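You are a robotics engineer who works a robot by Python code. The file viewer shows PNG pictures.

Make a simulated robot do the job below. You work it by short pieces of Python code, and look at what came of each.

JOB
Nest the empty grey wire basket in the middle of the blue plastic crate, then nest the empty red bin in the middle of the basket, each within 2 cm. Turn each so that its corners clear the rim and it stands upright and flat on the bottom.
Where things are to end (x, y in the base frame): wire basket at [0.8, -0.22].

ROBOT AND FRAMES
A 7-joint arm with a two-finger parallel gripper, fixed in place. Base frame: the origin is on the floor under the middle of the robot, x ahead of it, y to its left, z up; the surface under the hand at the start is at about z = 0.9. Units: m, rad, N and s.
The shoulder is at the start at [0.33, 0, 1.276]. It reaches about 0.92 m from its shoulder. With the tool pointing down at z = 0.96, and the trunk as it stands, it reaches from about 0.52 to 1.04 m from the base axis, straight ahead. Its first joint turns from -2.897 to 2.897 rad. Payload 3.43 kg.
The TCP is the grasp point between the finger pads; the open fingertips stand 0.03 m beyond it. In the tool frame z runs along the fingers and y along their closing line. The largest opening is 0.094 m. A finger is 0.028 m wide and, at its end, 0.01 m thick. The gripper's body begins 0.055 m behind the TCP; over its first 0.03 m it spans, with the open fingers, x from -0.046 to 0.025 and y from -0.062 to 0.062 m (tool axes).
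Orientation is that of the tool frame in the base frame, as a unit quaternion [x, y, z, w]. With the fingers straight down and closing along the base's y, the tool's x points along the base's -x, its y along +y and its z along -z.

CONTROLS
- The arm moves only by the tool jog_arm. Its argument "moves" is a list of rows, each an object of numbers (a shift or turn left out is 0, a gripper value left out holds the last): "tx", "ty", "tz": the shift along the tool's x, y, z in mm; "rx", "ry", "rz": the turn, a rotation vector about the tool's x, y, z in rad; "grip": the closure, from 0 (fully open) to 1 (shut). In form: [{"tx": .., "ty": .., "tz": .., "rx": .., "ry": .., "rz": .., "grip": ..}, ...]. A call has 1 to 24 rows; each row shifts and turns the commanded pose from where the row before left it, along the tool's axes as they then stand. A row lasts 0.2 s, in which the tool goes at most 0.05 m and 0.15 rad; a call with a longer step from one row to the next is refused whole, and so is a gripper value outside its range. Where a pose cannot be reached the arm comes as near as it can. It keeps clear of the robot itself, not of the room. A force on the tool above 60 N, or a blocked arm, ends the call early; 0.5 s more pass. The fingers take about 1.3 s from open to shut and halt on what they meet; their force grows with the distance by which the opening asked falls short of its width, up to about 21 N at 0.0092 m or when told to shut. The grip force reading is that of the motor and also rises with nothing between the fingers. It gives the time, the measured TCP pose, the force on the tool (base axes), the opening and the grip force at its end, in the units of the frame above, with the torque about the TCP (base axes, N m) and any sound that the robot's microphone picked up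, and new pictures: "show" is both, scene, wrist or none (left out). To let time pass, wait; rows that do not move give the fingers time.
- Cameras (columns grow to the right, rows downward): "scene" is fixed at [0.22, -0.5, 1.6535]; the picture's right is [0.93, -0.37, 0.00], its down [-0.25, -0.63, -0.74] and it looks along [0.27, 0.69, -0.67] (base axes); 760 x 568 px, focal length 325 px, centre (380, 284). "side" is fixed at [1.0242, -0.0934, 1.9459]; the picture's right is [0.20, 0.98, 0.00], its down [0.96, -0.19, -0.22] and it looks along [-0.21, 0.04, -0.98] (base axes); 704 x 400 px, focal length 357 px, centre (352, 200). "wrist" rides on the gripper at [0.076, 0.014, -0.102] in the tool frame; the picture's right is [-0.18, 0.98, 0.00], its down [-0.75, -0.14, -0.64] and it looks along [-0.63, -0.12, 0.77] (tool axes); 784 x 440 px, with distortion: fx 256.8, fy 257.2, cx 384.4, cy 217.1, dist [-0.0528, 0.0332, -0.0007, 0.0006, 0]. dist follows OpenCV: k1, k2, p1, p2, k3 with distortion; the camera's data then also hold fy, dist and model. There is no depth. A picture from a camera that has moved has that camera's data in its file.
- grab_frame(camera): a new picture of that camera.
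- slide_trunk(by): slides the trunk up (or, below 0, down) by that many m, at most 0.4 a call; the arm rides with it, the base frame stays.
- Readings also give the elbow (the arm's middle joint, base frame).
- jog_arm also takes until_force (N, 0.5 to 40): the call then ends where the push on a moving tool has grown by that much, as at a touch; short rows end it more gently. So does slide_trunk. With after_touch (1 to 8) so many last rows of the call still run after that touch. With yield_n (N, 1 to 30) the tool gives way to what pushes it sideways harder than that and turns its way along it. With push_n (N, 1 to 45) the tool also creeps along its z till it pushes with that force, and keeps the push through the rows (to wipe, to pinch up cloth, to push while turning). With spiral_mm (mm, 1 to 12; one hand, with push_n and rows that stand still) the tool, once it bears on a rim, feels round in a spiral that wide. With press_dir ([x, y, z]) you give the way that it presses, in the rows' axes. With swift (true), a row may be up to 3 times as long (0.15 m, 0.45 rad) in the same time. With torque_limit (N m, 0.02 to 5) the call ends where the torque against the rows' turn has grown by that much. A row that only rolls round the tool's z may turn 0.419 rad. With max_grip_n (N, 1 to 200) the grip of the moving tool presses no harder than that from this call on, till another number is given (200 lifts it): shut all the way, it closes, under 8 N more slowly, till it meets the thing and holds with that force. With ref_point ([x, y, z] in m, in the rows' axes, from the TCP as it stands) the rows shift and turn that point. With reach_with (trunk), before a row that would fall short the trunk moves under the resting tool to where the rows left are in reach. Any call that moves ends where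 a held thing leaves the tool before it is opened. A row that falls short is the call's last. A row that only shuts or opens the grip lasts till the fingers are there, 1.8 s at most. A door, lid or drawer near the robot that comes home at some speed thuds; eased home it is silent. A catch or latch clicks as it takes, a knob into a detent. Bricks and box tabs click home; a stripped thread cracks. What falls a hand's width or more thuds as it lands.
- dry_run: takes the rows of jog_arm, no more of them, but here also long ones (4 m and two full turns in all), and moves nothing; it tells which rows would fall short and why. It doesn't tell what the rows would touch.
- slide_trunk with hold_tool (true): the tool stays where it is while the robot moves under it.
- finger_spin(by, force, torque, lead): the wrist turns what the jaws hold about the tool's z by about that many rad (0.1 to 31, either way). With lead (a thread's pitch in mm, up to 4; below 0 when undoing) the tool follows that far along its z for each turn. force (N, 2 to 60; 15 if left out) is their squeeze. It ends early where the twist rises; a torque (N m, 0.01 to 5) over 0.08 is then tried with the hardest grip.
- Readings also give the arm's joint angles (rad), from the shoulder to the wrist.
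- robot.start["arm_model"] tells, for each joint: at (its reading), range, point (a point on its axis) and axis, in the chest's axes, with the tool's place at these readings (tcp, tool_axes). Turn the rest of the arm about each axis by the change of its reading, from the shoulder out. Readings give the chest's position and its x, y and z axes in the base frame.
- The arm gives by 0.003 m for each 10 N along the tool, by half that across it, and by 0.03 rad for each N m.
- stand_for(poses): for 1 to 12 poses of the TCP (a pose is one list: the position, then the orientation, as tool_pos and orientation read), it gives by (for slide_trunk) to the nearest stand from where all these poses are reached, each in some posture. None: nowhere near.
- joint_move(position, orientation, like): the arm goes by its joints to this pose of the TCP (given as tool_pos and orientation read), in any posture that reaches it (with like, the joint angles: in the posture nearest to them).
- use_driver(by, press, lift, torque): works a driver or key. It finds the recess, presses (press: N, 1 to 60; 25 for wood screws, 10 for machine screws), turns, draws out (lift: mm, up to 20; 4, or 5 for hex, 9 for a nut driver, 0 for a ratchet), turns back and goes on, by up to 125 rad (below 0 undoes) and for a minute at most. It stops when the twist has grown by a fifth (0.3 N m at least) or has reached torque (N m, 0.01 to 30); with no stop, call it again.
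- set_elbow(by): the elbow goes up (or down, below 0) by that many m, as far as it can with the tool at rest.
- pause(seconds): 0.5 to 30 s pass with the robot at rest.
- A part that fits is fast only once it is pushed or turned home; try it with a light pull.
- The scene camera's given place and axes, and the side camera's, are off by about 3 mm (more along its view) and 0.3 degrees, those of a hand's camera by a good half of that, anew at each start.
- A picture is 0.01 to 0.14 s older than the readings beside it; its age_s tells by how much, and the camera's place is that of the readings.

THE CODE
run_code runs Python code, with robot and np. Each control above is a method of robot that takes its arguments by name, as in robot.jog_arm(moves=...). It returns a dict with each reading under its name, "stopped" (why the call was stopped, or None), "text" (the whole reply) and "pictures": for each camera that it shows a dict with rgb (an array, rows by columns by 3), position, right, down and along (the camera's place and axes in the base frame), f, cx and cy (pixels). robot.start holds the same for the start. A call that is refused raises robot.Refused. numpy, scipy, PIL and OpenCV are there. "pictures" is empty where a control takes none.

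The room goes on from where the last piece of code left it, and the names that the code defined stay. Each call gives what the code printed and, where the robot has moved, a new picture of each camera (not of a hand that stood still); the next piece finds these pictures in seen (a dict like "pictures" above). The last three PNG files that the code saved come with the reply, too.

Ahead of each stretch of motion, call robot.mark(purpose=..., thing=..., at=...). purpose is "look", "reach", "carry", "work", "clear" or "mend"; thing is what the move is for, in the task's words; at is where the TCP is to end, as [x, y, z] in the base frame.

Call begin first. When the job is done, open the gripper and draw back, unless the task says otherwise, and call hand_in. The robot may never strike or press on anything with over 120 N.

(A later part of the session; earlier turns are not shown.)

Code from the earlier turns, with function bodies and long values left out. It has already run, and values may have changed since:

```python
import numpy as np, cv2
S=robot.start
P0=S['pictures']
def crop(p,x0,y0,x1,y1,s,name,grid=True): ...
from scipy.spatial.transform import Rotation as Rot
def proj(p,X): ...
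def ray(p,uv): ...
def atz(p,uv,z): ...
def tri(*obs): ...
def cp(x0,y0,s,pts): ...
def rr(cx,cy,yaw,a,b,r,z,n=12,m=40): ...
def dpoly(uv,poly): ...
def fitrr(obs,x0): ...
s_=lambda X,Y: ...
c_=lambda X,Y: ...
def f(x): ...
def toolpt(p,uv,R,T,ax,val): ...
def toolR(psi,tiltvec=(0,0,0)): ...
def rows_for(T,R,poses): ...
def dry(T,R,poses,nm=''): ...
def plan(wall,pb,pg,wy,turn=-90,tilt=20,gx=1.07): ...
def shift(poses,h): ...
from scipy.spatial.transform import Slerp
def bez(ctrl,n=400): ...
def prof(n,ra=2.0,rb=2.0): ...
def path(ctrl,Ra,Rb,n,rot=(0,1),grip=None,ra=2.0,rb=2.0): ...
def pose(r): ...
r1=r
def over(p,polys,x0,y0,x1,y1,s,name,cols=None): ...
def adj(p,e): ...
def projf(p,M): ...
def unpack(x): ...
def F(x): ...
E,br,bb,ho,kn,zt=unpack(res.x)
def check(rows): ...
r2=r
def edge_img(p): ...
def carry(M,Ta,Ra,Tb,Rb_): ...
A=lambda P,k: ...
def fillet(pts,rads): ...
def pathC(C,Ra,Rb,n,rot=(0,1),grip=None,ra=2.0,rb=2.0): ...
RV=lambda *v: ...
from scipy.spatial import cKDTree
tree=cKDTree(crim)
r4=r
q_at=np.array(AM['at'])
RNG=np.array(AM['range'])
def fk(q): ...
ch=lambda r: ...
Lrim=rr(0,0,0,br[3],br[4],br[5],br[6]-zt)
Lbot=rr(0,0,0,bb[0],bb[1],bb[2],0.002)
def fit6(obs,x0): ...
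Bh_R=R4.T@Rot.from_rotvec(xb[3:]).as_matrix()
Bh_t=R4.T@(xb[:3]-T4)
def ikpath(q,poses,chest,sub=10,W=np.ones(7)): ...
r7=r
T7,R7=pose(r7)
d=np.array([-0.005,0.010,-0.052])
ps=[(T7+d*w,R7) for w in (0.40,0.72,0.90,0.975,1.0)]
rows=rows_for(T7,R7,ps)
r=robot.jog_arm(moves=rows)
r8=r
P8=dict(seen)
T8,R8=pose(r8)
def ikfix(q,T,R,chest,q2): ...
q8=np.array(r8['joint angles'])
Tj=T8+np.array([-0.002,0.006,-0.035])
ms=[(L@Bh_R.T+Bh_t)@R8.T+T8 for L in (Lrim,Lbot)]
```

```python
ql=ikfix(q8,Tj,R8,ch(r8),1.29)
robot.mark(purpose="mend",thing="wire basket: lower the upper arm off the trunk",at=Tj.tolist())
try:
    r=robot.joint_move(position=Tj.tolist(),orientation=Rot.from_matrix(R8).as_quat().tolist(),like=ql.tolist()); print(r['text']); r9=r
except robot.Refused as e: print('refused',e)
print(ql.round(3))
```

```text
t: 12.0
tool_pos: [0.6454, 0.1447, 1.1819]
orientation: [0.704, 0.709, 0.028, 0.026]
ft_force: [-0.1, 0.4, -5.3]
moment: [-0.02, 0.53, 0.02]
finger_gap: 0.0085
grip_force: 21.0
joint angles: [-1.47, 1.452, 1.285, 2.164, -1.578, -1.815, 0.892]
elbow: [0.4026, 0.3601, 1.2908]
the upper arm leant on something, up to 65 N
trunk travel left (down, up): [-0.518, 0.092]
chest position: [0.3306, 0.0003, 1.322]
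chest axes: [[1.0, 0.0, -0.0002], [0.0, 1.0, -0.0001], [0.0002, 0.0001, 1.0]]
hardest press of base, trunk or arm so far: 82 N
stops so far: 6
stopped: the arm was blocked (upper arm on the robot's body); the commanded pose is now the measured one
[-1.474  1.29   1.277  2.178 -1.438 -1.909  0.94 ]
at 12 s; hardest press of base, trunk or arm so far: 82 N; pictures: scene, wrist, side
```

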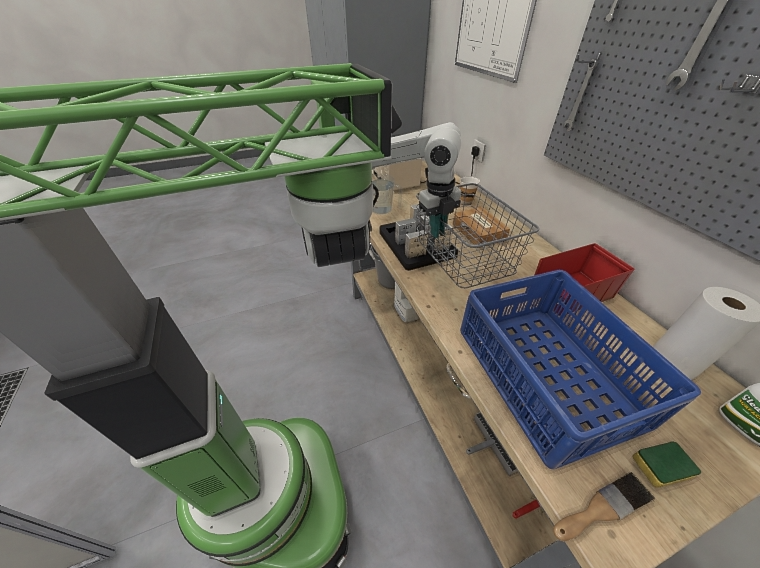

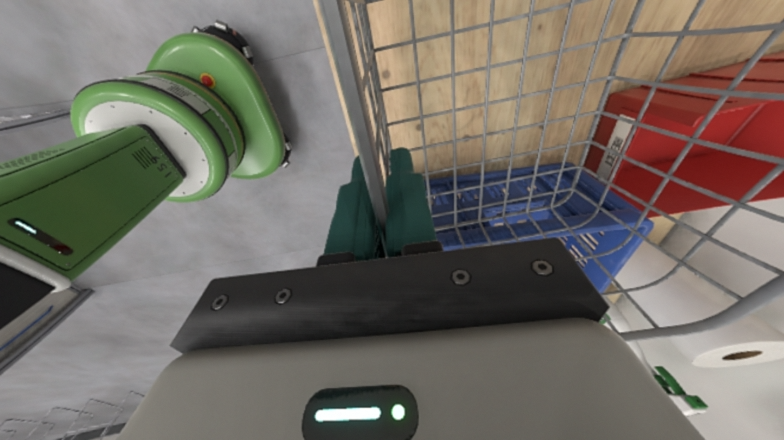

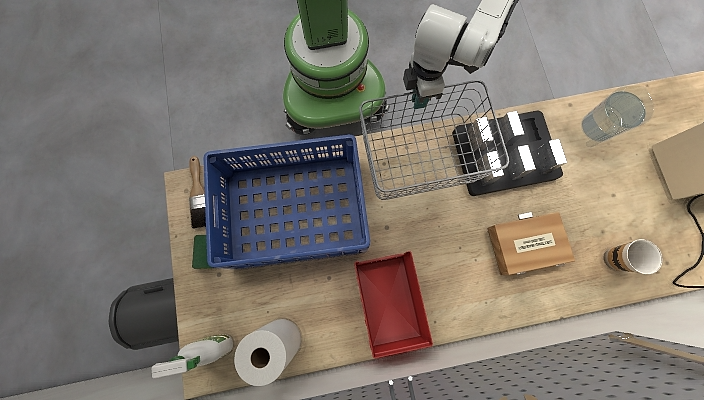

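```python
P9=dict(seen); T9,R9=pose(r9)
def nullv(q):
    T,R,pts,axs=fk(q); J=np.vstack([np.cross(axs,T-pts).T,axs.T]); n=np.linalg.svd(J)[2][-1]; return n/n[1]
mid=RNG.mean(1); half=(RNG[:,1]-RNG[:,0])/2
for nm,a in (('S',S),('r1',r1),('r2',r2),('r4',r4),('r7',r7),('r8',r8),('r9',r9)):
    q=np.array(a['joint angles']); n=nullv(q); pts=fk(q)[2]
    print(nm,'wrist',pts[5].round(3),'q',q[:2],'n',n.round(2),'to home',(n@(q_at-q)/(n@n)).round(3),'to mid',(n@(mid-q)/(n@n)).round(3))
# metal parts beside the basket
sdA,scA=A(P0,'side'),A(P0,'scene')
print(tri((sdA,cp(350,100,8,[(1015,145)])[0]),(scA,cp(400,210,8,[(78,232)])[0])))
print(tri((sdA,cp(350,100,8,[(1065,335)])[0]),(scA,cp(400,210,8,[(215,193)])[0])))
print(tri((sdA,cp(350,100,8,[(1092,420)])[0]),(scA,cp(400,210,8,[(280,170)])[0])))
print('tray edge',atz(sdA,cp(350,100,8,[(822,262)])[0],0.925),atz(sdA,cp(350,100,8,[(950,740)])[0],0.925))
```

```text
S wrist [0.271 0.26  0.148] q [-1.696  1.587] n [-0.48  1.    0.86  0.02 -0.63  1.19  0.24] to home -0.0 to mid -0.418
r1 wrist [0.296 0.152 0.039] q [-1.515  1.443] n [-0.21  1.    0.69 -0.   -0.47  1.13 -0.04] to home -0.009 to mid -0.296
r2 wrist [ 0.303  0.149 -0.052] q [-1.534  1.374] n [ 0.07  1.    0.65 -0.02 -0.48  1.07 -0.28] to home 0.031 to mid -0.148
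r4 wrist [0.303 0.138 0.081] q [-1.428  1.445] n [-0.37  1.    0.76  0.   -0.5   1.18  0.02] to home 0.047 to mid -0.3
r7 wrist [0.302 0.139 0.08 ] q [-1.431  1.443] n [-0.37  1.    0.76  0.   -0.5   1.18  0.03] to home 0.045 to mid -0.3
r8 wrist [0.299 0.142 0.065] q [-1.464  1.45 ] n [-0.3   1.    0.72  0.   -0.48  1.15  0.  ] to home 0.019 to mid -0.304
r9 wrist [0.299 0.144 0.064] q [-1.47   1.452] n [-0.3   1.    0.72  0.   -0.48  1.15  0.01] to home 0.009 to mid -0.311
(array([0.6603, 0.338 , 1.0144]), [array([-0.5,  0.6]), array([-0.5, -0.4])])
(array([0.7301, 0.3387, 1.0141]), [array([ 0.3, -0.3]), array([0.2, 0.2])])
(array([0.7625, 0.3382, 1.0178]), [array([ 0.5, -0.6]), array([0.4, 0.3])])
tray edge [0.65563842 0.29588946 0.925     ] [0.84720646 0.29357957 0.925     ]
at 12 s; hardest press of base, trunk or arm so far: 82 N; pictures: none, as the robot has not moved
```

```python
def pref(q,Trel,R,ref=None):
    ref=q_at if ref is None else ref
    q=np.array(q,float); Ta,Ra,_,_=fk(q); sl=Slerp([0,1],Rot.from_matrix([Ra,R]))
    n=max(2,int(np.linalg.norm(Trel-Ta)/0.02+Rot.from_matrix(R@Ra.T).magnitude()/0.1))
    for w in list(np.linspace(0,1,n+1)[1:])+[1]*5:
        Tt=Ta+(Trel-Ta)*w;Rt=sl(w).as_matrix()
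        for _ in range(3):
            T_,R_,pts,axs=fk(q); J=np.vstack([np.cross(axs,T_-pts).T,axs.T]); Jp=np.linalg.pinv(J)
            q+=Jp@np.r_[Tt-T_,Rot.from_matrix(Rt@R_.T).as_rotvec()]+0.3*(np.eye(7)-Jp@J)@(ref-q)
    return q
q9=np.array(r9['joint angles']); Tr9,Rr9=fk(q9)[:2]
b=pref(q9,Tr9,Rr9); print('now',b.round(3))
for d in [(0.02,0,0),(-0.02,0,0),(0,0.02,0),(0,-0.02,0),(0,0,-0.02),(-0.005,0.009,-0.0225),(-0.01,0.018,-0.045),(-0.01,0.018,-0.075)]:
    print(d,(pref(q9,Tr9+np.array(d),Rr9)-b)[:2].round(3))
for v in [(0.1,0,0),(0,0.1,0),(0,0,0.1)]:
    print('rot',v,(pref(q9,Tr9,RV(*v)@Rr9)-b)[:2].round(3))
print('sweep, wrist rel 0.01')
for x in (0.60,0.65,0.69,0.75,0.85):
    q=q9;o=[]
    for y in (0.15,0.1,0.05,0,-0.05,-0.1,-0.15,-0.21):
        q=pref(q,np.array([x-0.33,y,-0.195]),Rr9);o.append(f'({q[0]:.2f},{q[1]:.3f})')
    print(x,' '.join(o))
```

```text
now [-1.472  1.459  1.29   2.164 -1.581 -1.807  0.892]
(0.02, 0, 0) [0.042 0.013]
(-0.02, 0, 0) [-0.042 -0.014]
(0, 0.02, 0) [-0.042 -0.001]
(0, -0.02, 0) [0.046 0.003]
(0, 0, -0.02) [-0.014 -0.014]
(-0.005, 0.009, -0.0225) [-0.047 -0.019]
(-0.01, 0.018, -0.045) [-0.092 -0.034]
(-0.01, 0.018, -0.075) [-0.108 -0.047]
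rot (0.1, 0, 0) [0.03  0.063]
rot (0, 0.1, 0) [0.047 0.001]
rot (0, 0, 0.1) [0.002 0.005]
sweep, wrist rel 0.01
0.6 (-1.63,1.406) (-1.49,1.407) (-1.32,1.411) (-1.13,1.417) (-0.94,1.425) (-0.75,1.433) (-0.57,1.442) (-0.37,1.452)
0.65 (-1.51,1.426) (-1.39,1.426) (-1.25,1.428) (-1.09,1.433) (-0.92,1.438) (-0.75,1.445) (-0.59,1.452) (-0.41,1.462)
0.69 (-1.42,1.440) (-1.31,1.440) (-1.18,1.441) (-1.04,1.445) (-0.90,1.449) (-0.74,1.455) (-0.59,1.462) (-0.42,1.471)
0.75 (-1.28,1.458) (-1.19,1.458) (-1.08,1.459) (-0.97,1.462) (-0.84,1.466) (-0.71,1.470) (-0.57,1.476) (-0.41,1.484)
0.85 (-1.06,1.487) (-0.99,1.487) (-0.90,1.487) (-0.81,1.489) (-0.70,1.492) (-0.59,1.496) (-0.48,1.501) (-0.33,1.508)
at 12 s; hardest press of base, trunk or arm so far: 82 N; pictures: none, as the robot has not moved
```

```python
import re
def ik6fix(q,Trel,R,q6):
    q=np.array(q,float); idx=[0,1,2,3,4,6]; qs=q[5]
    Ta,Ra,_,_=fk(q); sl=Slerp([0,1],Rot.from_matrix([Ra,R]))
    for w in np.linspace(0,1,31)[1:]:
        q[5]=qs+(q6-qs)*w; Tt=Ta+(Trel-Ta)*w; Rt=sl(w).as_matrix()
        for _ in range(3):
            T_,R_,pts,axs=fk(q); J=np.vstack([np.cross(axs,T_-pts).T,axs.T])[:,idx]
            q[idx]+=np.linalg.solve(J,np.r_[Tt-T_,Rot.from_matrix(Rt@R_.T).as_rotvec()])
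    return q
cz=ch(r9)
for x,y in [(0.645,0.26),(0.645,0.22),(0.645,0.18),(0.645,0.14),(0.65,0.08),(0.66,0.02),(0.67,-0.04),(0.68,-0.08),(0.68,-0.12),(0.69,-0.16),(0.69,-0.21),(0.69,-0.28),(0.87,0.0),(0.87,-0.07),(0.87,-0.14)]:
    t=robot.dry_run(moves=rows_for(T9,R9,[(T9+[0,0.02,-0.12],R9),((x,y,T9[2]-0.12),R9),((x,y,T9[2]+0.25),R9)]))['text']
    m=re.search(r'row (\d): ([^;]*); short by ([\d.]+)',t)
    if m:
        z=T9[2]+0.25-float(m.group(3)); q=ik6fix(pref(q9,np.array([x,y,z-0.05])-cz,R9),np.array([x,y,z])-cz,R9,-2.0)
        print(x,y,m.group(1),m.group(2),'wrist rel',round(z+0.205-cz[2],3),'q1,q2,q3',q[:3].round(3))
    else: print(x,y,t)
```

```text
0.645 0.26 3 the arm would meet the robot's body wrist rel 0.146 q1,q2,q3 [-1.573  1.485  1.071]
0.645 0.22 3 the arm would meet the robot's body wrist rel 0.119 q1,q2,q3 [-1.528  1.42   1.092]
0.645 0.18 3 the arm would meet the robot's body wrist rel 0.13 q1,q2,q3 [-1.458  1.449  1.079]
0.645 0.14 3 the arm would meet the robot's body wrist rel 0.126 q1,q2,q3 [-1.375  1.443  1.081]
0.65 0.08 3 the arm would meet the robot's body wrist rel 0.124 q1,q2,q3 [-1.213  1.447  1.083]
0.66 0.02 3 the arm would meet the robot's body wrist rel 0.123 q1,q2,q3 [-1.026  1.456  1.092]
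0.67 -0.04 3 the arm would meet the robot's body wrist rel 0.13 q1,q2,q3 [-0.834  1.485  1.096]
0.68 -0.08 3 the arm would meet the robot's body wrist rel 0.25 q1,q2,q3 [-0.713  1.785  1.008]
0.68 -0.12 3 the arm would meet the robot's body wrist rel 0.273 q1,q2,q3 [-0.602  1.851  1.019]
0.69 -0.16 every row is in reach
0.69 -0.21 every row is in reach
0.69 -0.28 every row is in reach
0.87 0.0 3 the arm would meet the robot's body wrist rel 0.269 q1,q2,q3 [-0.652  1.837  1.142]
0.87 -0.07 every row is in reach
0.87 -0.14 every row is in reach
at 12 s; hardest press of base, trunk or arm so far: 82 N; pictures: scene, wrist, side
```

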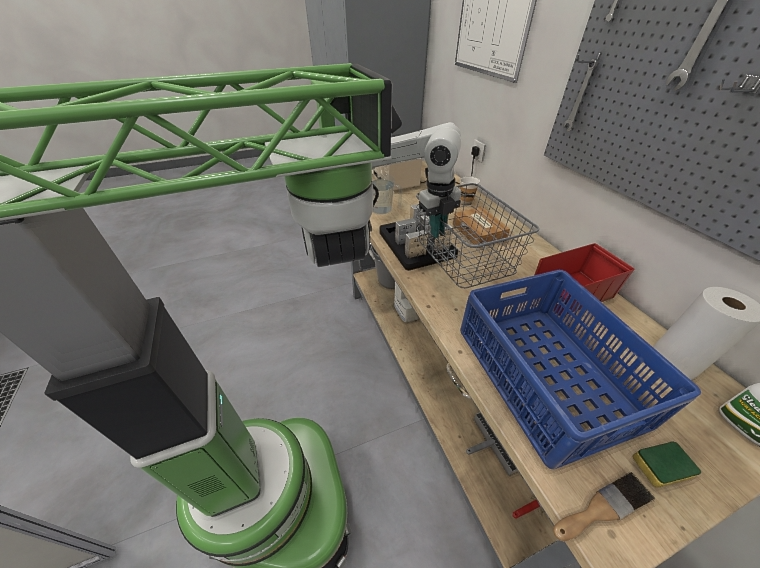

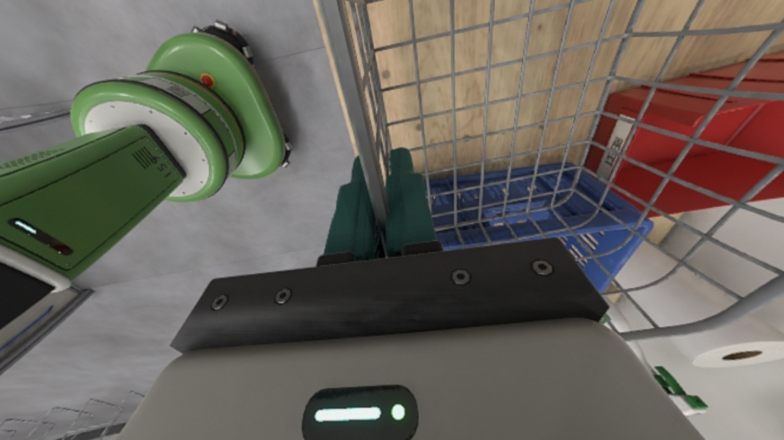

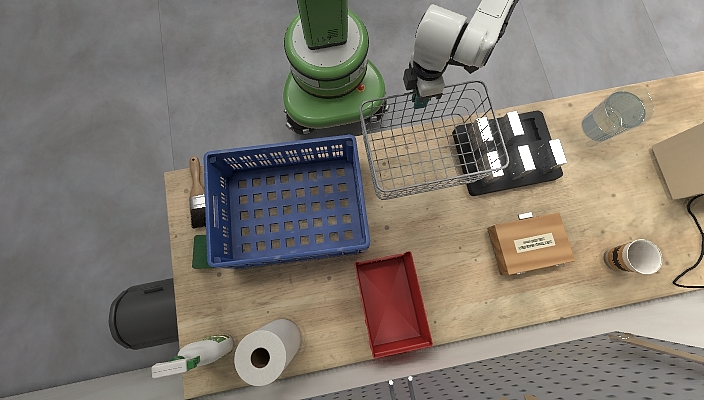

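```python
Te=np.array([0.640,0.176,1.156]); Re=RV(-0.2,0,0)@R9
de=Te-T9
ws=[(0.55,0.40),(0.85,0.70),(0.96,0.88),(0.995,0.97),(1,1)]
ps=[(T9+de*a+np.array([-0.005,0,0])*np.sin(np.pi*a),RV(-0.2*b_,0,0)@R9) for a,b_ in ws]
rows=rows_for(T9,R9,ps); check(rows)
Lall=np.vstack([Lbot*(1-w)+Lrim*w for w in np.linspace(0,1,8)]+[rr(0,0,0,bb[0]*k,bb[1]*k,0.005,0) for k in (0.2,0.4,0.6,0.8,0.9)])
bask=lambda T,R: (Lall@Bh_R.T+Bh_t)@R.T+T
parts=cKDTree(np.array([[x,y,z] for x in np.arange(0.65,0.85,0.005) for y in np.arange(0.338,0.4,0.005) for z in (0.95,0.97,0.99,1.005,1.018)]))
def predict(q,T,R,ps,chest,sink=0.002,maxsink=0.04,objs=None,half=True):
    k=0
    for p in ps:
        sl=Slerp([0,1],Rot.from_matrix([R,p[1]]))
        for w in ((0.5,1) if half else (1,)):
            k+=1 if half else 2; Tt=T+(p[0]-T)*w; Rt=sl(w).as_matrix()
            q=pref(q,Tt-chest+np.array([0,0,min(sink*k,maxsink)]),Rt)
            print(Tt.round(3),'q1 %.2f q2 %.3f q4 %.2f q6 %.2f q7 %.2f'%(q[0],q[1],q[3],q[5],q[6]),objs(Tt,Rt) if objs else '')
        T,R=p[0],p[1]
    return q
cl=lambda T,R:'crate %.3f parts %.3f low %.3f'%(tree.query(bask(T,R))[0].min(),parts.query(bask(T,R))[0].min(),bask(T,R)[:,2].min())
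predict(q9,T9,R9,ps,cz,objs=cl)
print(robot.dry_run(moves=rows)['text'])
```

```text
5 rows; max step 23.7 max turn 0.08
[0.641 0.153 1.175] q1 -1.51 q2 1.426 q4 2.15 q6 -1.80 q7 0.94 crate 0.024 parts 0.055 low 1.036
[0.637 0.162 1.168] q1 -1.55 q2 1.394 q4 2.14 q6 -1.80 q7 0.99 crate 0.028 parts 0.048 low 1.024
[0.638 0.167 1.164] q1 -1.57 q2 1.373 q4 2.12 q6 -1.79 q7 1.02 crate 0.029 parts 0.048 low 1.017
[0.639 0.171 1.16 ] q1 -1.58 q2 1.353 q4 2.10 q6 -1.79 q7 1.05 crate 0.031 parts 0.045 low 1.010
[0.639 0.173 1.158] q1 -1.58 q2 1.342 q4 2.09 q6 -1.80 q7 1.07 crate 0.030 parts 0.044 low 1.006
[0.64  0.175 1.157] q1 -1.59 q2 1.331 q4 2.08 q6 -1.80 q7 1.08 crate 0.030 parts 0.044 low 1.003
[0.64  0.175 1.157] q1 -1.59 q2 1.327 q4 2.07 q6 -1.80 q7 1.08 crate 0.030 parts 0.045 low 1.001
[0.64  0.176 1.156] q1 -1.59 q2 1.322 q4 2.07 q6 -1.81 q7 1.09 crate 0.029 parts 0.046 low 1.000
[0.64  0.176 1.156] q1 -1.59 q2 1.322 q4 2.07 q6 -1.81 q7 1.09 crate 0.029 parts 0.046 low 1.000
[0.64  0.176 1.156] q1 -1.58 q2 1.321 q4 2.06 q6 -1.82 q7 1.09 crate 0.029 parts 0.046 low 0.999
every row is in reach
at 12 s; hardest press of base, trunk or arm so far: 82 N; pictures: scene, wrist, side
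```

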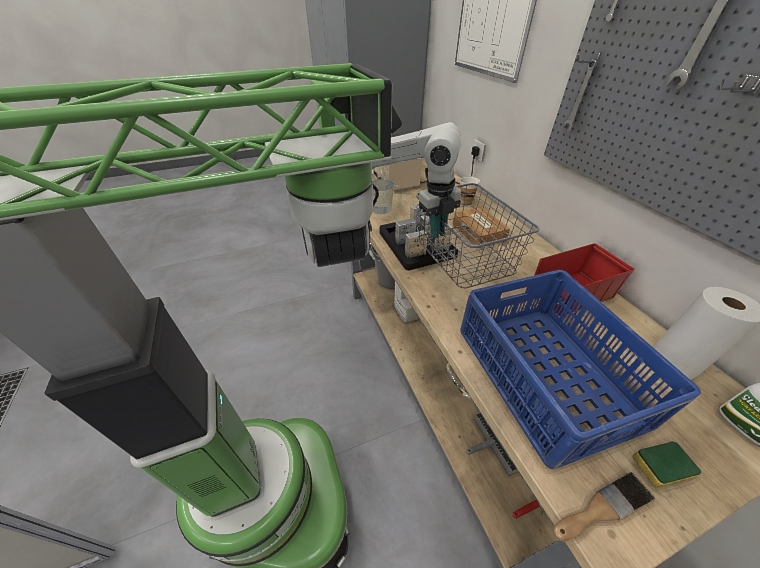

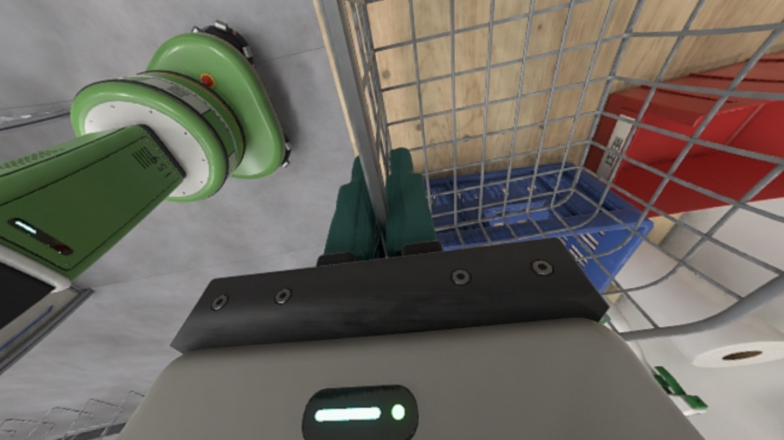

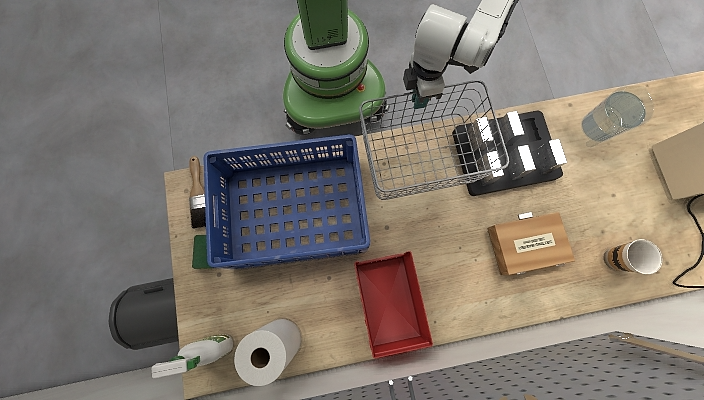

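```python
robot.mark(purpose="mend",thing="wire basket: tip the hand so the upper arm comes off the trunk",at=Te.tolist())
r=robot.jog_arm(moves=rows); print(r['text']); r10=r
```

```text
t: 12.7
tool_pos: [0.6436, 0.1462, 1.1783]
orientation: [0.705, 0.709, 0.025, 0.026]
ft_force: [0.3, -0.1, -4.9]
moment: [-0.03, 0.59, -0.02]
finger_gap: 0.0085
grip_force: 21.4
joint angles: [-1.477, 1.456, 1.295, 2.166, -1.581, -1.806, 0.895]
elbow: [0.4013, 0.366, 1.291]
joints allow a turn about the tool's z of: [2.094, -0.349]
the upper arm leant on something, up to 47 N
trunk travel left (down, up): [-0.518, 0.092]
chest position: [0.3307, 0.0004, 1.3222]
chest axes: [[1.0, 0.0, -0.0003], [0.0, 1.0, -0.0002], [0.0003, 0.0002, 1.0]]
hardest press of base, trunk or arm so far: 82 N
stops so far: 7
stopped in row 2: the arm was blocked (upper arm on the robot's body); the commanded pose is now the measured one
at 13 s; hardest press of base, trunk or arm so far: 82 N; pictures: scene, wrist, side
```

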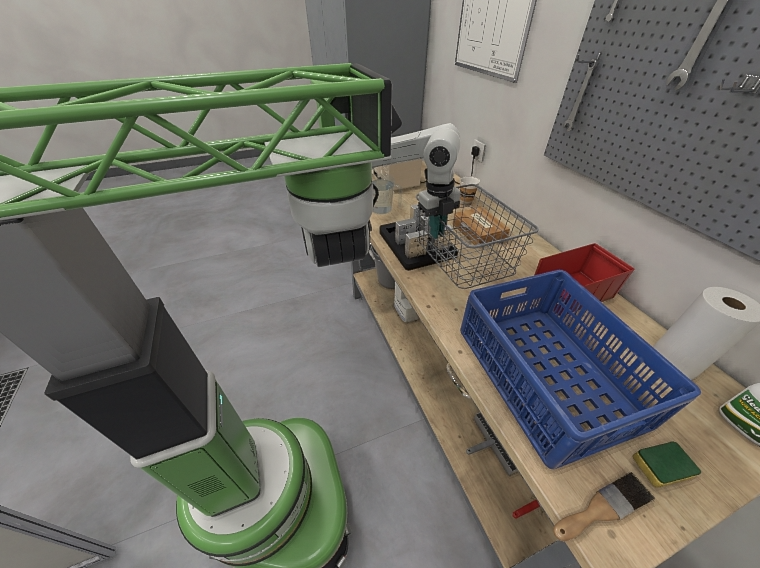

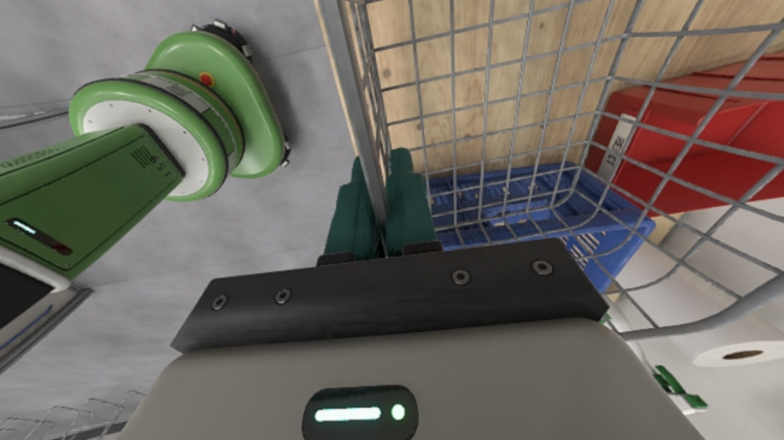

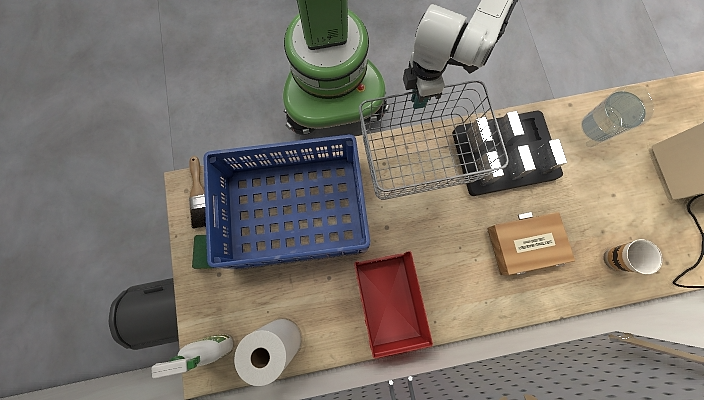

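```python
T10,R10=pose(r10); q10=np.array(r10['joint angles']); n=nullv(q10); print('pull toward start posture',(n@(q_at-q10)/(n@n)).round(4))
de=Te-T10; rv=Rot.from_matrix(Re@R10.T).as_rotvec()
ws=[(0.62,0.50),(0.87,0.76),(0.96,0.90),(0.995,0.975),(1,1)]
ps=[(T10+de*a+np.array([-0.005,0,0])*np.sin(np.pi*a),RV(*(rv*b_))@R10) for a,b_ in ws]
rows=rows_for(T10,R10,ps); check(rows)
robot.mark(purpose="mend",thing="wire basket: tip the hand so the upper arm comes off the trunk",at=Te.tolist())
r=robot.jog_arm(moves=rows); print(r['text']); r11=r
```

```text
pull toward start posture -0.001
5 rows; max step 24.1 max turn 0.098
t: 13.5
tool_pos: [0.6443, 0.1448, 1.1776]
orientation: [0.706, 0.708, 0.023, 0.027]
ft_force: [0.9, 0.3, -5.7]
moment: [-0.02, 0.56, -0.01]
finger_gap: 0.0085
grip_force: 21.2
joint angles: [-1.477, 1.456, 1.299, 2.166, -1.587, -1.803, 0.897]
elbow: [0.4001, 0.3638, 1.2884]
joints allow a turn about the tool's z of: [2.094, 0.0]
the upper arm leant on something, up to 45 N
trunk travel left (down, up): [-0.517, 0.093]
chest position: [0.3303, -0.0002, 1.3225]
chest axes: [[1.0, 0.0, -0.0003], [0.0, 1.0, -0.0001], [0.0003, 0.0001, 1.0]]
hardest press of base, trunk or arm so far: 82 N
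stops so far: 8
stopped in row 2: the arm was blocked (upper arm on the robot's body); the commanded pose is now the measured one
at 13 s; hardest press of base, trunk or arm so far: 82 N; pictures: scene, wrist, side
```

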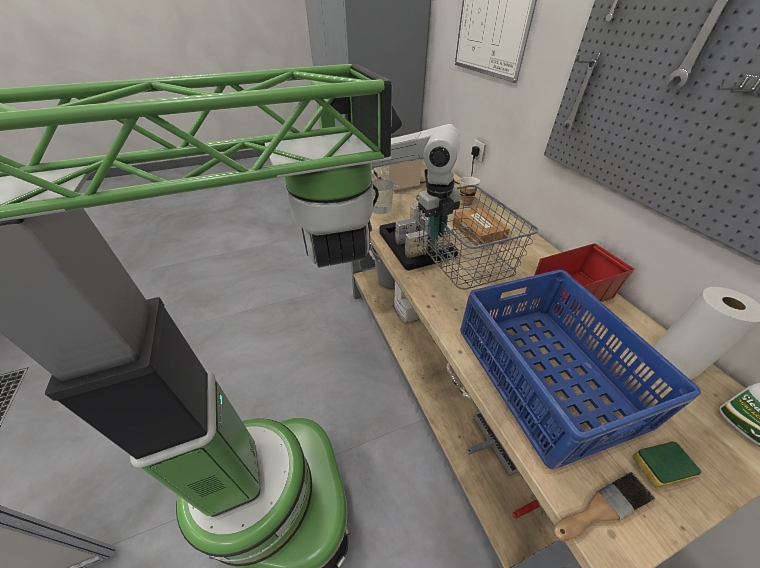

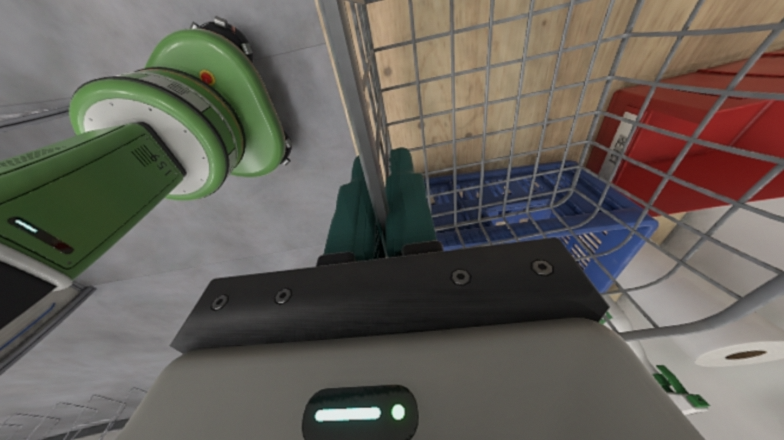

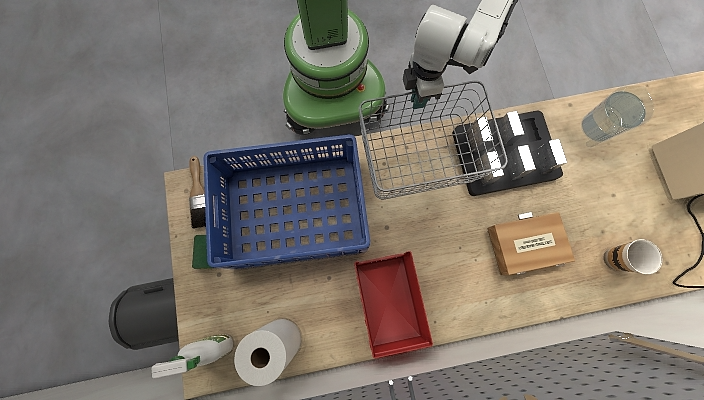

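```python
r=robot.pause(seconds=0.5); print(r['text']); r12=r
```

```text
t: 14.0
tool_pos: [0.6439, 0.145, 1.1772]
orientation: [0.705, 0.708, 0.024, 0.027]
ft_force: [0.3, 0.0, -6.0]
mean force: [-0.51, 0.46, -5.23]
moment: [0.02, 0.59, -0.02]
finger_gap: 0.0085
grip_force: 21.3
joint angles: [-1.478, 1.456, 1.299, 2.168, -1.585, -1.801, 0.895]
elbow: [0.4007, 0.364, 1.2884]
the upper arm leant on something, up to 23 N
trunk travel left (down, up): [-0.517, 0.093]
chest position: [0.3303, -0.0002, 1.3225]
chest axes: [[1.0, 0.0, -0.0003], [0.0, 1.0, -0.0001], [0.0003, 0.0001, 1.0]]
hardest press of base, trunk or arm so far: 82 N
stops so far: 9
stopped: the arm was blocked (upper arm on the robot's body); the commanded pose is now the measured one
at 14 s; hardest press of base, trunk or arm so far: 82 N; pictures: scene, wrist, side
```

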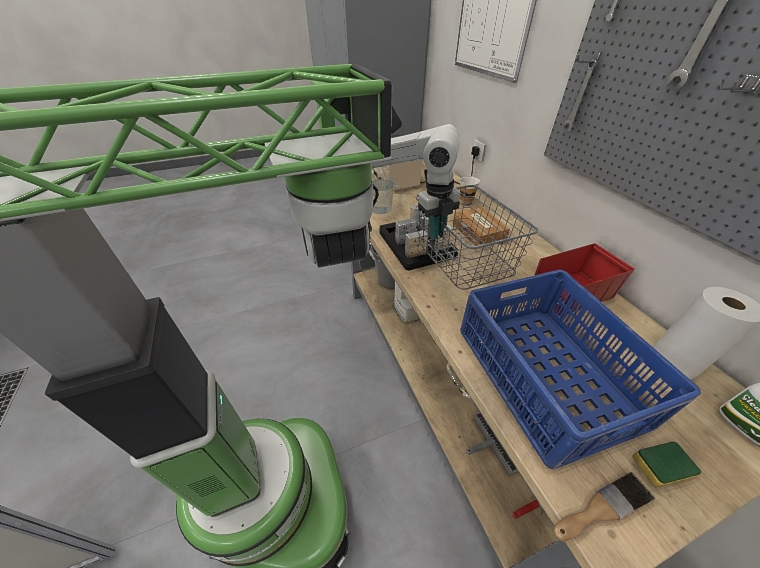

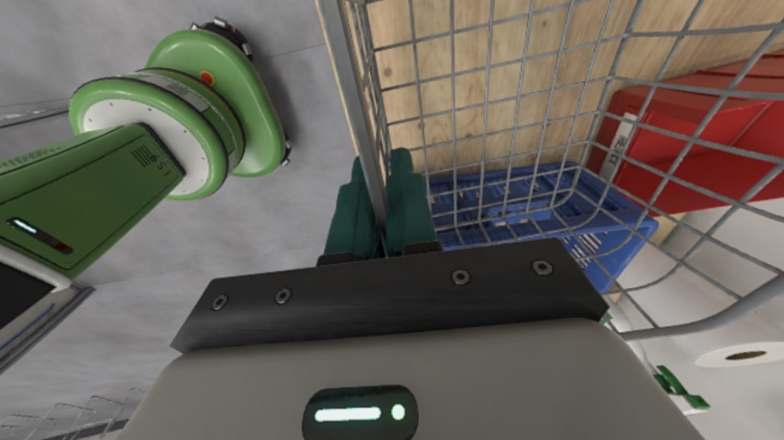

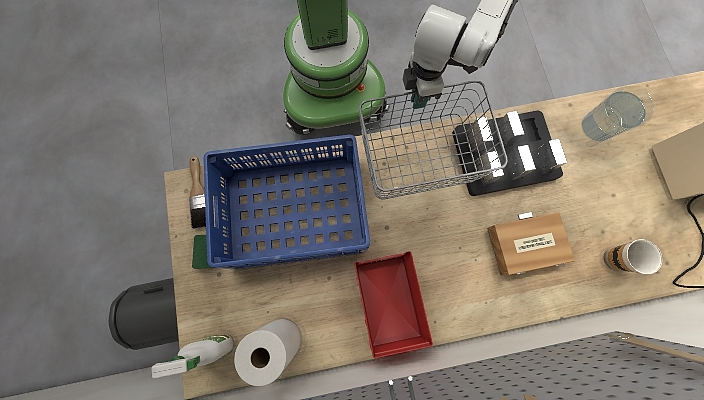

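```python
r=robot.pause(seconds=0.5); print(r['text']); r13=r
```

```text
t: 14.6
tool_pos: [0.6433, 0.1441, 1.1782]
orientation: [0.705, 0.708, 0.025, 0.027]
ft_force: [0.2, -0.4, -5.9]
mean force: [-0.31, 0.2, -6.31]
moment: [-0.01, 0.59, -0.02]
finger_gap: 0.0085
grip_force: 21.0
joint angles: [-1.48, 1.456, 1.299, 2.168, -1.583, -1.801, 0.895]
elbow: [0.4007, 0.364, 1.2884]
the upper arm leant on something, up to 5 N
trunk travel left (down, up): [-0.517, 0.093]
chest position: [0.3303, -0.0002, 1.3225]
chest axes: [[1.0, 0.0, -0.0003], [0.0, 1.0, -0.0001], [0.0003, 0.0001, 1.0]]
hardest press of base, trunk or arm so far: 82 N
stops so far: 10
stopped: the arm was blocked (upper arm on the robot's body); the commanded pose is now the measured one
at 15 s; hardest press of base, trunk or arm so far: 82 N; pictures: scene, wrist, side
```

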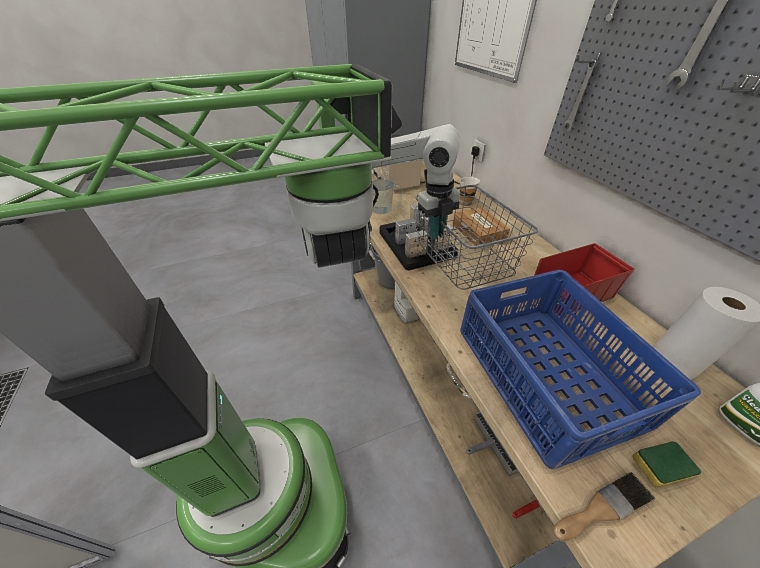

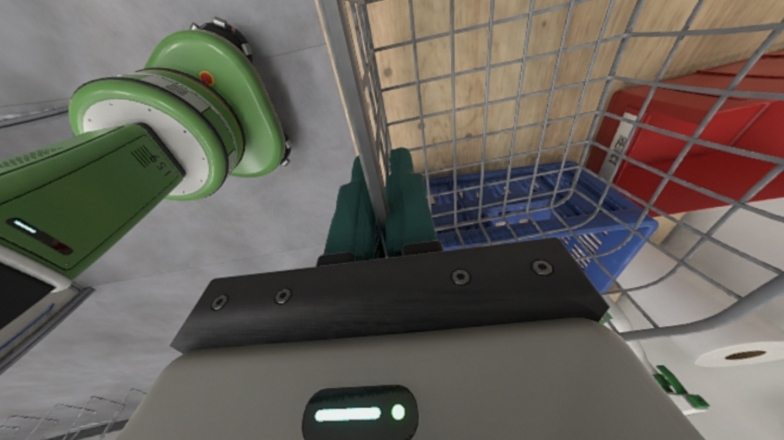

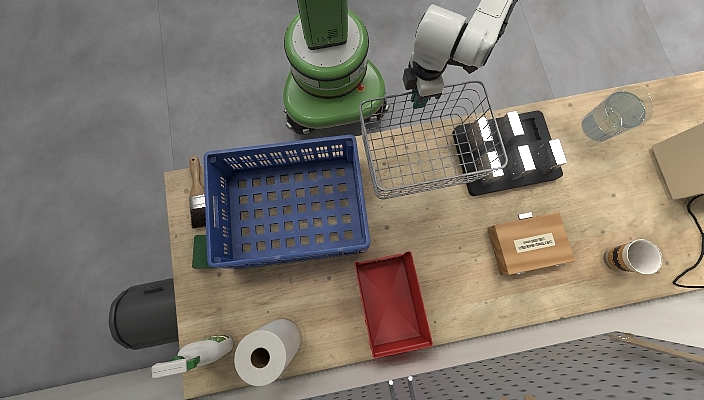

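```python
r=robot.pause(seconds=0.5); print(r['text']); r14=r
```

```text
t: 15.2
tool_pos: [0.6431, 0.1443, 1.1781]
orientation: [0.705, 0.708, 0.025, 0.027]
ft_force: [0.2, -0.3, -5.1]
mean force: [0.43, 0.07, -5.85]
moment: [0.01, 0.59, 0.0]
finger_gap: 0.0085
grip_force: 21.2
joint angles: [-1.482, 1.456, 1.299, 2.169, -1.583, -1.801, 0.897]
elbow: [0.3979, 0.3643, 1.2858]
trunk travel left (down, up): [-0.517, 0.093]
chest position: [0.3303, -0.0002, 1.3225]
chest axes: [[1.0, 0.0, -0.0003], [0.0, 1.0, -0.0001], [0.0003, 0.0001, 1.0]]
hardest press of base, trunk or arm so far: 82 N
stops so far: 11
stopped: the arm was blocked (arm near the robot's body); the commanded pose is now the measured one
at 15 s; hardest press of base, trunk or arm so far: 82 N; pictures: scene, wrist, side
```

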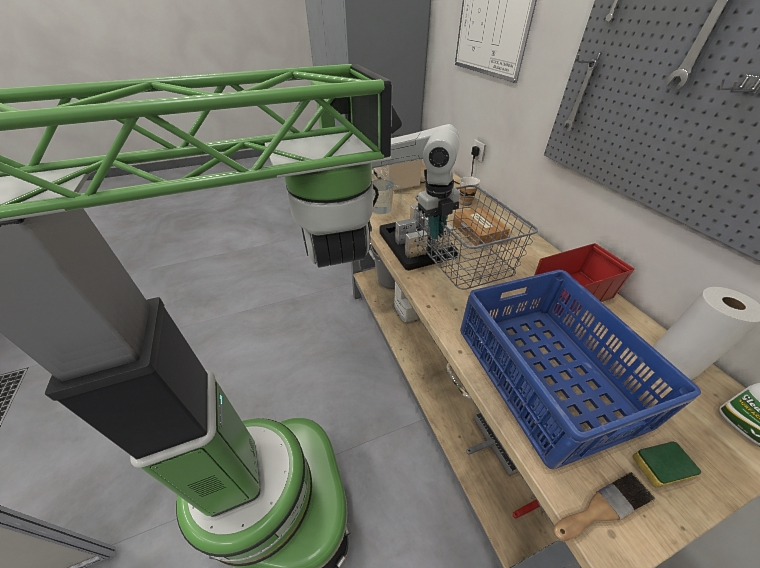

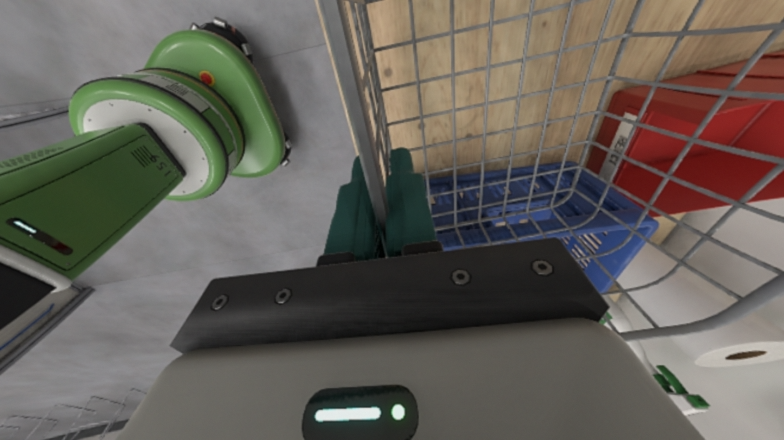

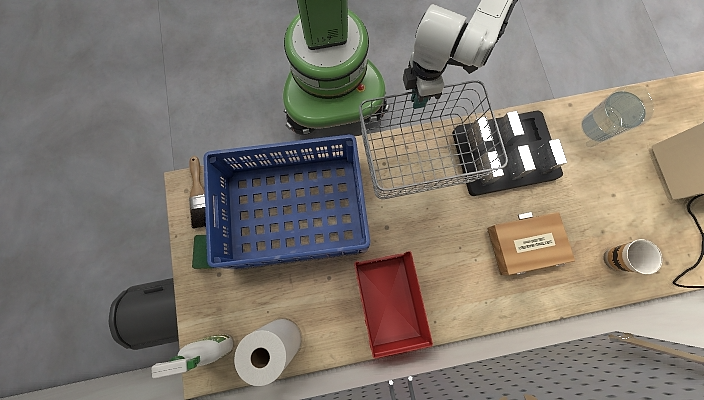

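```python
T14,R14=pose(r14)
de=Te-T14; rv=Rot.from_matrix(Re@R14.T).as_rotvec()
ws=[(0.62,0.50),(0.87,0.76),(0.96,0.90),(0.995,0.975),(1,1)]
ps=[(T14+de*a+np.array([-0.005,0,0])*np.sin(np.pi*a),RV(*(rv*b_))@R14) for a,b_ in ws]
rows=rows_for(T14,R14,ps); check(rows)
robot.mark(purpose="mend",thing="wire basket: tip the hand so the upper arm comes off the trunk",at=Te.tolist())
r=robot.jog_arm(moves=rows); print(r['text']); r15=r
```

```text
5 rows; max step 24.8 max turn 0.097
t: 15.9
tool_pos: [0.6415, 0.1443, 1.1757]
orientation: [0.705, 0.708, 0.022, 0.027]
ft_force: [-0.7, 0.0, -5.8]
moment: [0.0, 0.56, 0.01]
finger_gap: 0.0086
grip_force: 20.3
joint angles: [-1.484, 1.457, 1.302, 2.169, -1.59, -1.798, 0.899]
elbow: [0.3957, 0.3651, 1.2888]
joints allow a turn about the tool's z of: [2.094, 0.0]
the upper arm leant on something, up to 52 N
trunk travel left (down, up): [-0.515, 0.095]
chest position: [0.331, 0.0004, 1.3195]
chest axes: [[1.0, 0.0, -0.0003], [0.0, 1.0, -0.0002], [0.0003, 0.0002, 1.0]]
hardest press of base, trunk or arm so far: 82 N
stops so far: 12
stopped in row 2: the arm was blocked (upper arm on the robot's body); the commanded pose is now the measured one
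at 16 s; hardest press of base, trunk or arm so far: 82 N; pictures: scene, wrist, side
```

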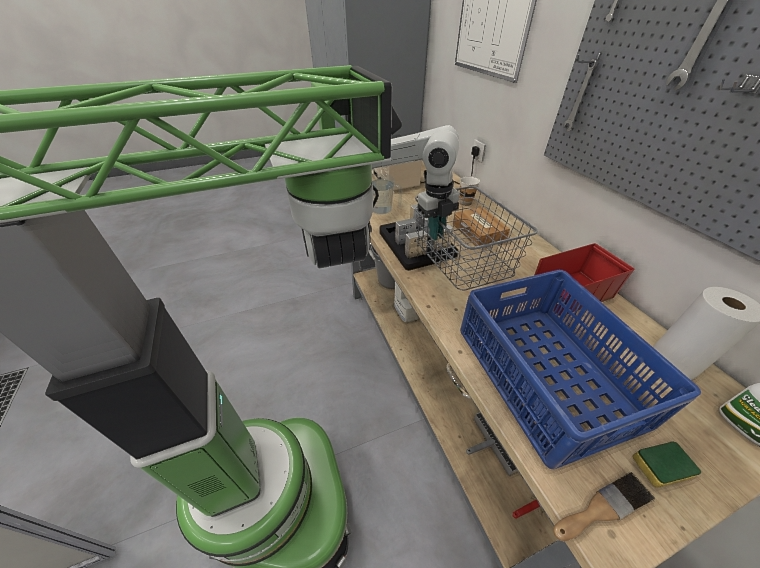

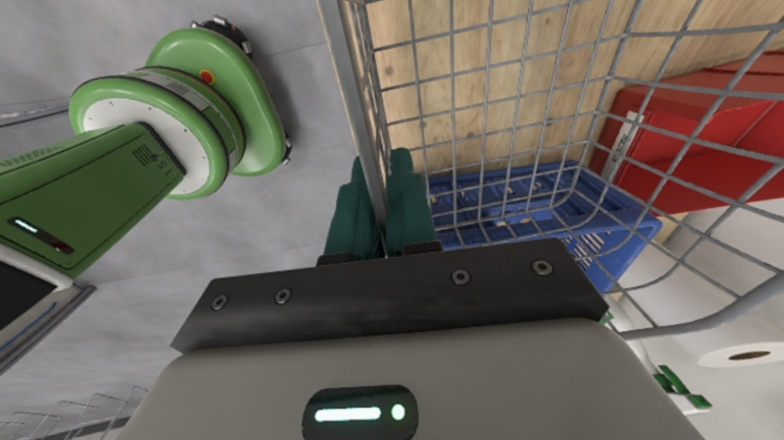

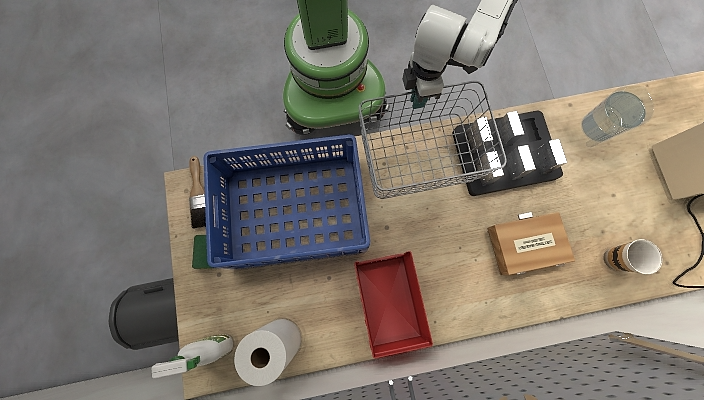

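```python
for i in range(4):
    r=robot.pause(seconds=0.5); lean=[l for l in r['text'].split('\n') if 'leant' in l]
    print(r['t'],r['joint angles'],r['chest position'][2],lean,r['stopped'])
    if not lean or float(re.search(r'up to (\d+)',lean[0]).group(1))<=6: break
r16=r; T16,R16=pose(r16); q16=np.array(r16['joint angles'])
d=np.array([0.0,0.010,-0.096])
ps=[(T16+d*w,R16) for w in np.cumsum([26,26,25,13,5,1])/96]
rows=rows_for(T16,R16,ps); check(rows)
predict(q16,T16,R16,ps,ch(r16),objs=cl)
```

```text
16.4 [-1.485, 1.457, 1.302, 2.171, -1.588, -1.796, 0.899] 1.3195 ['the upper arm leant on something, up to 18 N'] the arm was blocked (upper arm on the robot's body); the commanded pose is now the measured one
17.0 [-1.487, 1.457, 1.302, 2.173, -1.588, -1.796, 0.899] 1.3195 [] the arm was blocked (arm near the robot's body); the commanded pose is now the measured one
6 rows; max step 26.1 max turn 0.0
[0.64  0.146 1.163] q1 -1.50 q2 1.440 q4 2.18 q6 -1.79 q7 0.90 crate 0.018 parts 0.056 low 1.027
[0.64  0.147 1.15 ] q1 -1.51 q2 1.432 q4 2.18 q6 -1.77 q7 0.91 crate 0.019 parts 0.054 low 1.014
[0.64  0.148 1.137] q1 -1.52 q2 1.426 q4 2.19 q6 -1.75 q7 0.92 crate 0.020 parts 0.051 low 1.001
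[0.64  0.15  1.124] q1 -1.53 q2 1.420 q4 2.19 q6 -1.73 q7 0.93 crate 0.020 parts 0.049 low 0.988
[0.64  0.151 1.112] q1 -1.54 q2 1.414 q4 2.19 q6 -1.71 q7 0.94 crate 0.020 parts 0.046 low 0.976
[0.64  0.152 1.099] q1 -1.54 q2 1.409 q4 2.19 q6 -1.68 q7 0.95 crate 0.022 parts 0.044 low 0.963
[0.64  0.153 1.093] q1 -1.55 q2 1.407 q4 2.18 q6 -1.68 q7 0.95 crate 0.021 parts 0.042 low 0.957
[0.64  0.154 1.086] q1 -1.55 q2 1.405 q4 2.18 q6 -1.67 q7 0.95 crate 0.022 parts 0.042 low 0.950
[0.64  0.154 1.084] q1 -1.55 q2 1.405 q4 2.18 q6 -1.66 q7 0.95 crate 0.022 parts 0.041 low 0.948
[0.64  0.154 1.081] q1 -1.55 q2 1.405 q4 2.18 q6 -1.66 q7 0.96 crate 0.022 parts 0.041 low 0.945
[0.64  0.154 1.081] q1 -1.55 q2 1.406 q4 2.18 q6 -1.67 q7 0.95 crate 0.022 parts 0.041 low 0.945
[0.64  0.154 1.08 ] q1 -1.55 q2 1.406 q4 2.18 q6 -1.67 q7 0.95 crate 0.022 parts 0.041 low 0.944
at 17 s; hardest press of base, trunk or arm so far: 82 N; pictures: scene, wrist, side
```

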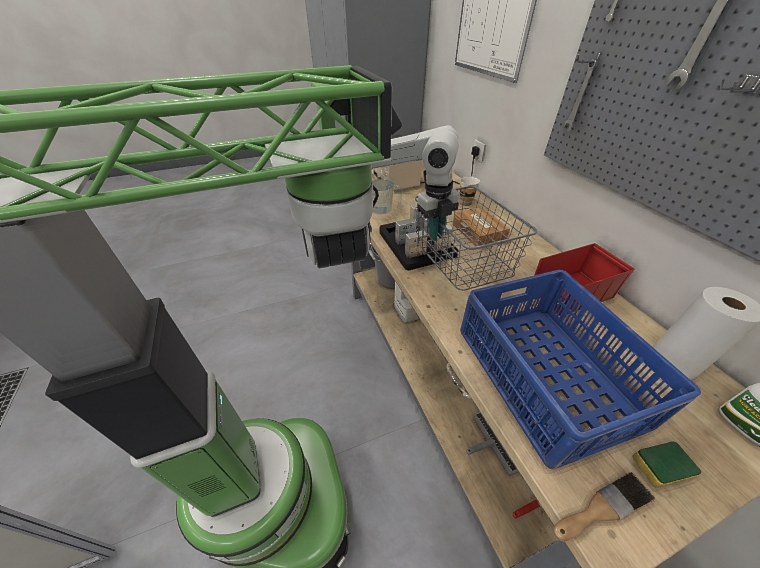

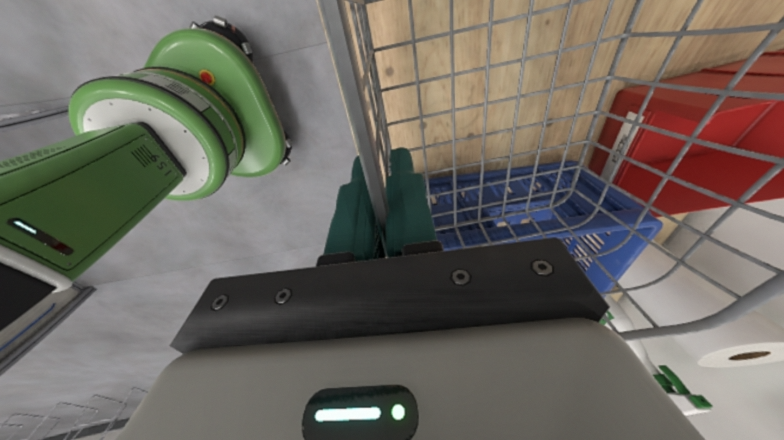

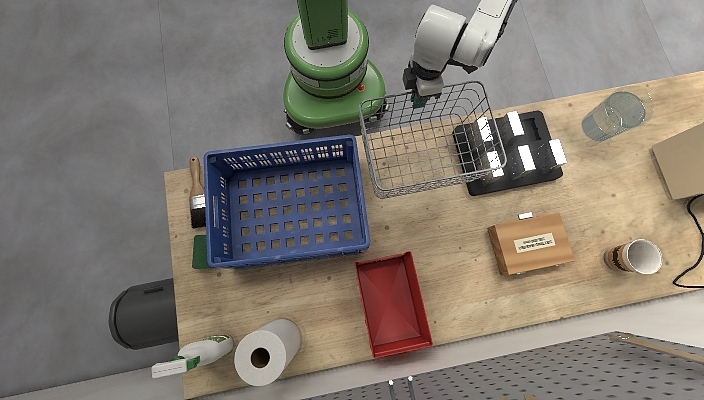

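```python
dz=np.cumsum([26,26,25,12,4,1])/1000; dx=np.cumsum([6,5,2,0,0,0])/1000; dy=np.cumsum([6,5,2,0,0,0])/1000
ps=[(T16+np.array([-a,b_,-c]),R16) for a,b_,c in zip(dx,dy,dz)]
rows=rows_for(T16,R16,ps); check(rows); print([cl(p[0],p[1]) for p in ps[::2]])
robot.mark(purpose="mend",thing="wire basket: back the upper arm off the trunk",at=ps[-1][0].tolist())
r=robot.jog_arm(moves=rows); print(r['text']); r17=r
```

```text
6 rows; max step 27.3 max turn 0.0
['crate 0.022 parts 0.050 low 1.014', 'crate 0.027 parts 0.039 low 0.963', 'crate 0.025 parts 0.038 low 0.947']
t: 17.5
tool_pos: [0.6395, 0.1445, 1.1762]
orientation: [0.705, 0.708, 0.023, 0.027]
ft_force: [-1.0, 0.0, -4.8]
moment: [0.03, 0.6, -0.01]
finger_gap: 0.0086
grip_force: 21.5
joint angles: [-1.489, 1.457, 1.302, 2.173, -1.588, -1.796, 0.901]
elbow: [0.3978, 0.3669, 1.2866]
joints allow a turn about the tool's z of: [2.094, 0.0]
trunk travel left (down, up): [-0.515, 0.095]
chest position: [0.331, 0.0004, 1.3195]
chest axes: [[1.0, 0.0, -0.0003], [0.0, 1.0, -0.0001], [0.0003, 0.0001, 1.0]]
hardest press of base, trunk or arm so far: 82 N
stops so far: 15
stopped in row 1: the arm was blocked (arm near the robot's body); the commanded pose is now the measured one
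at 18 s; hardest press of base, trunk or arm so far: 82 N; pictures: scene, wrist, side
```

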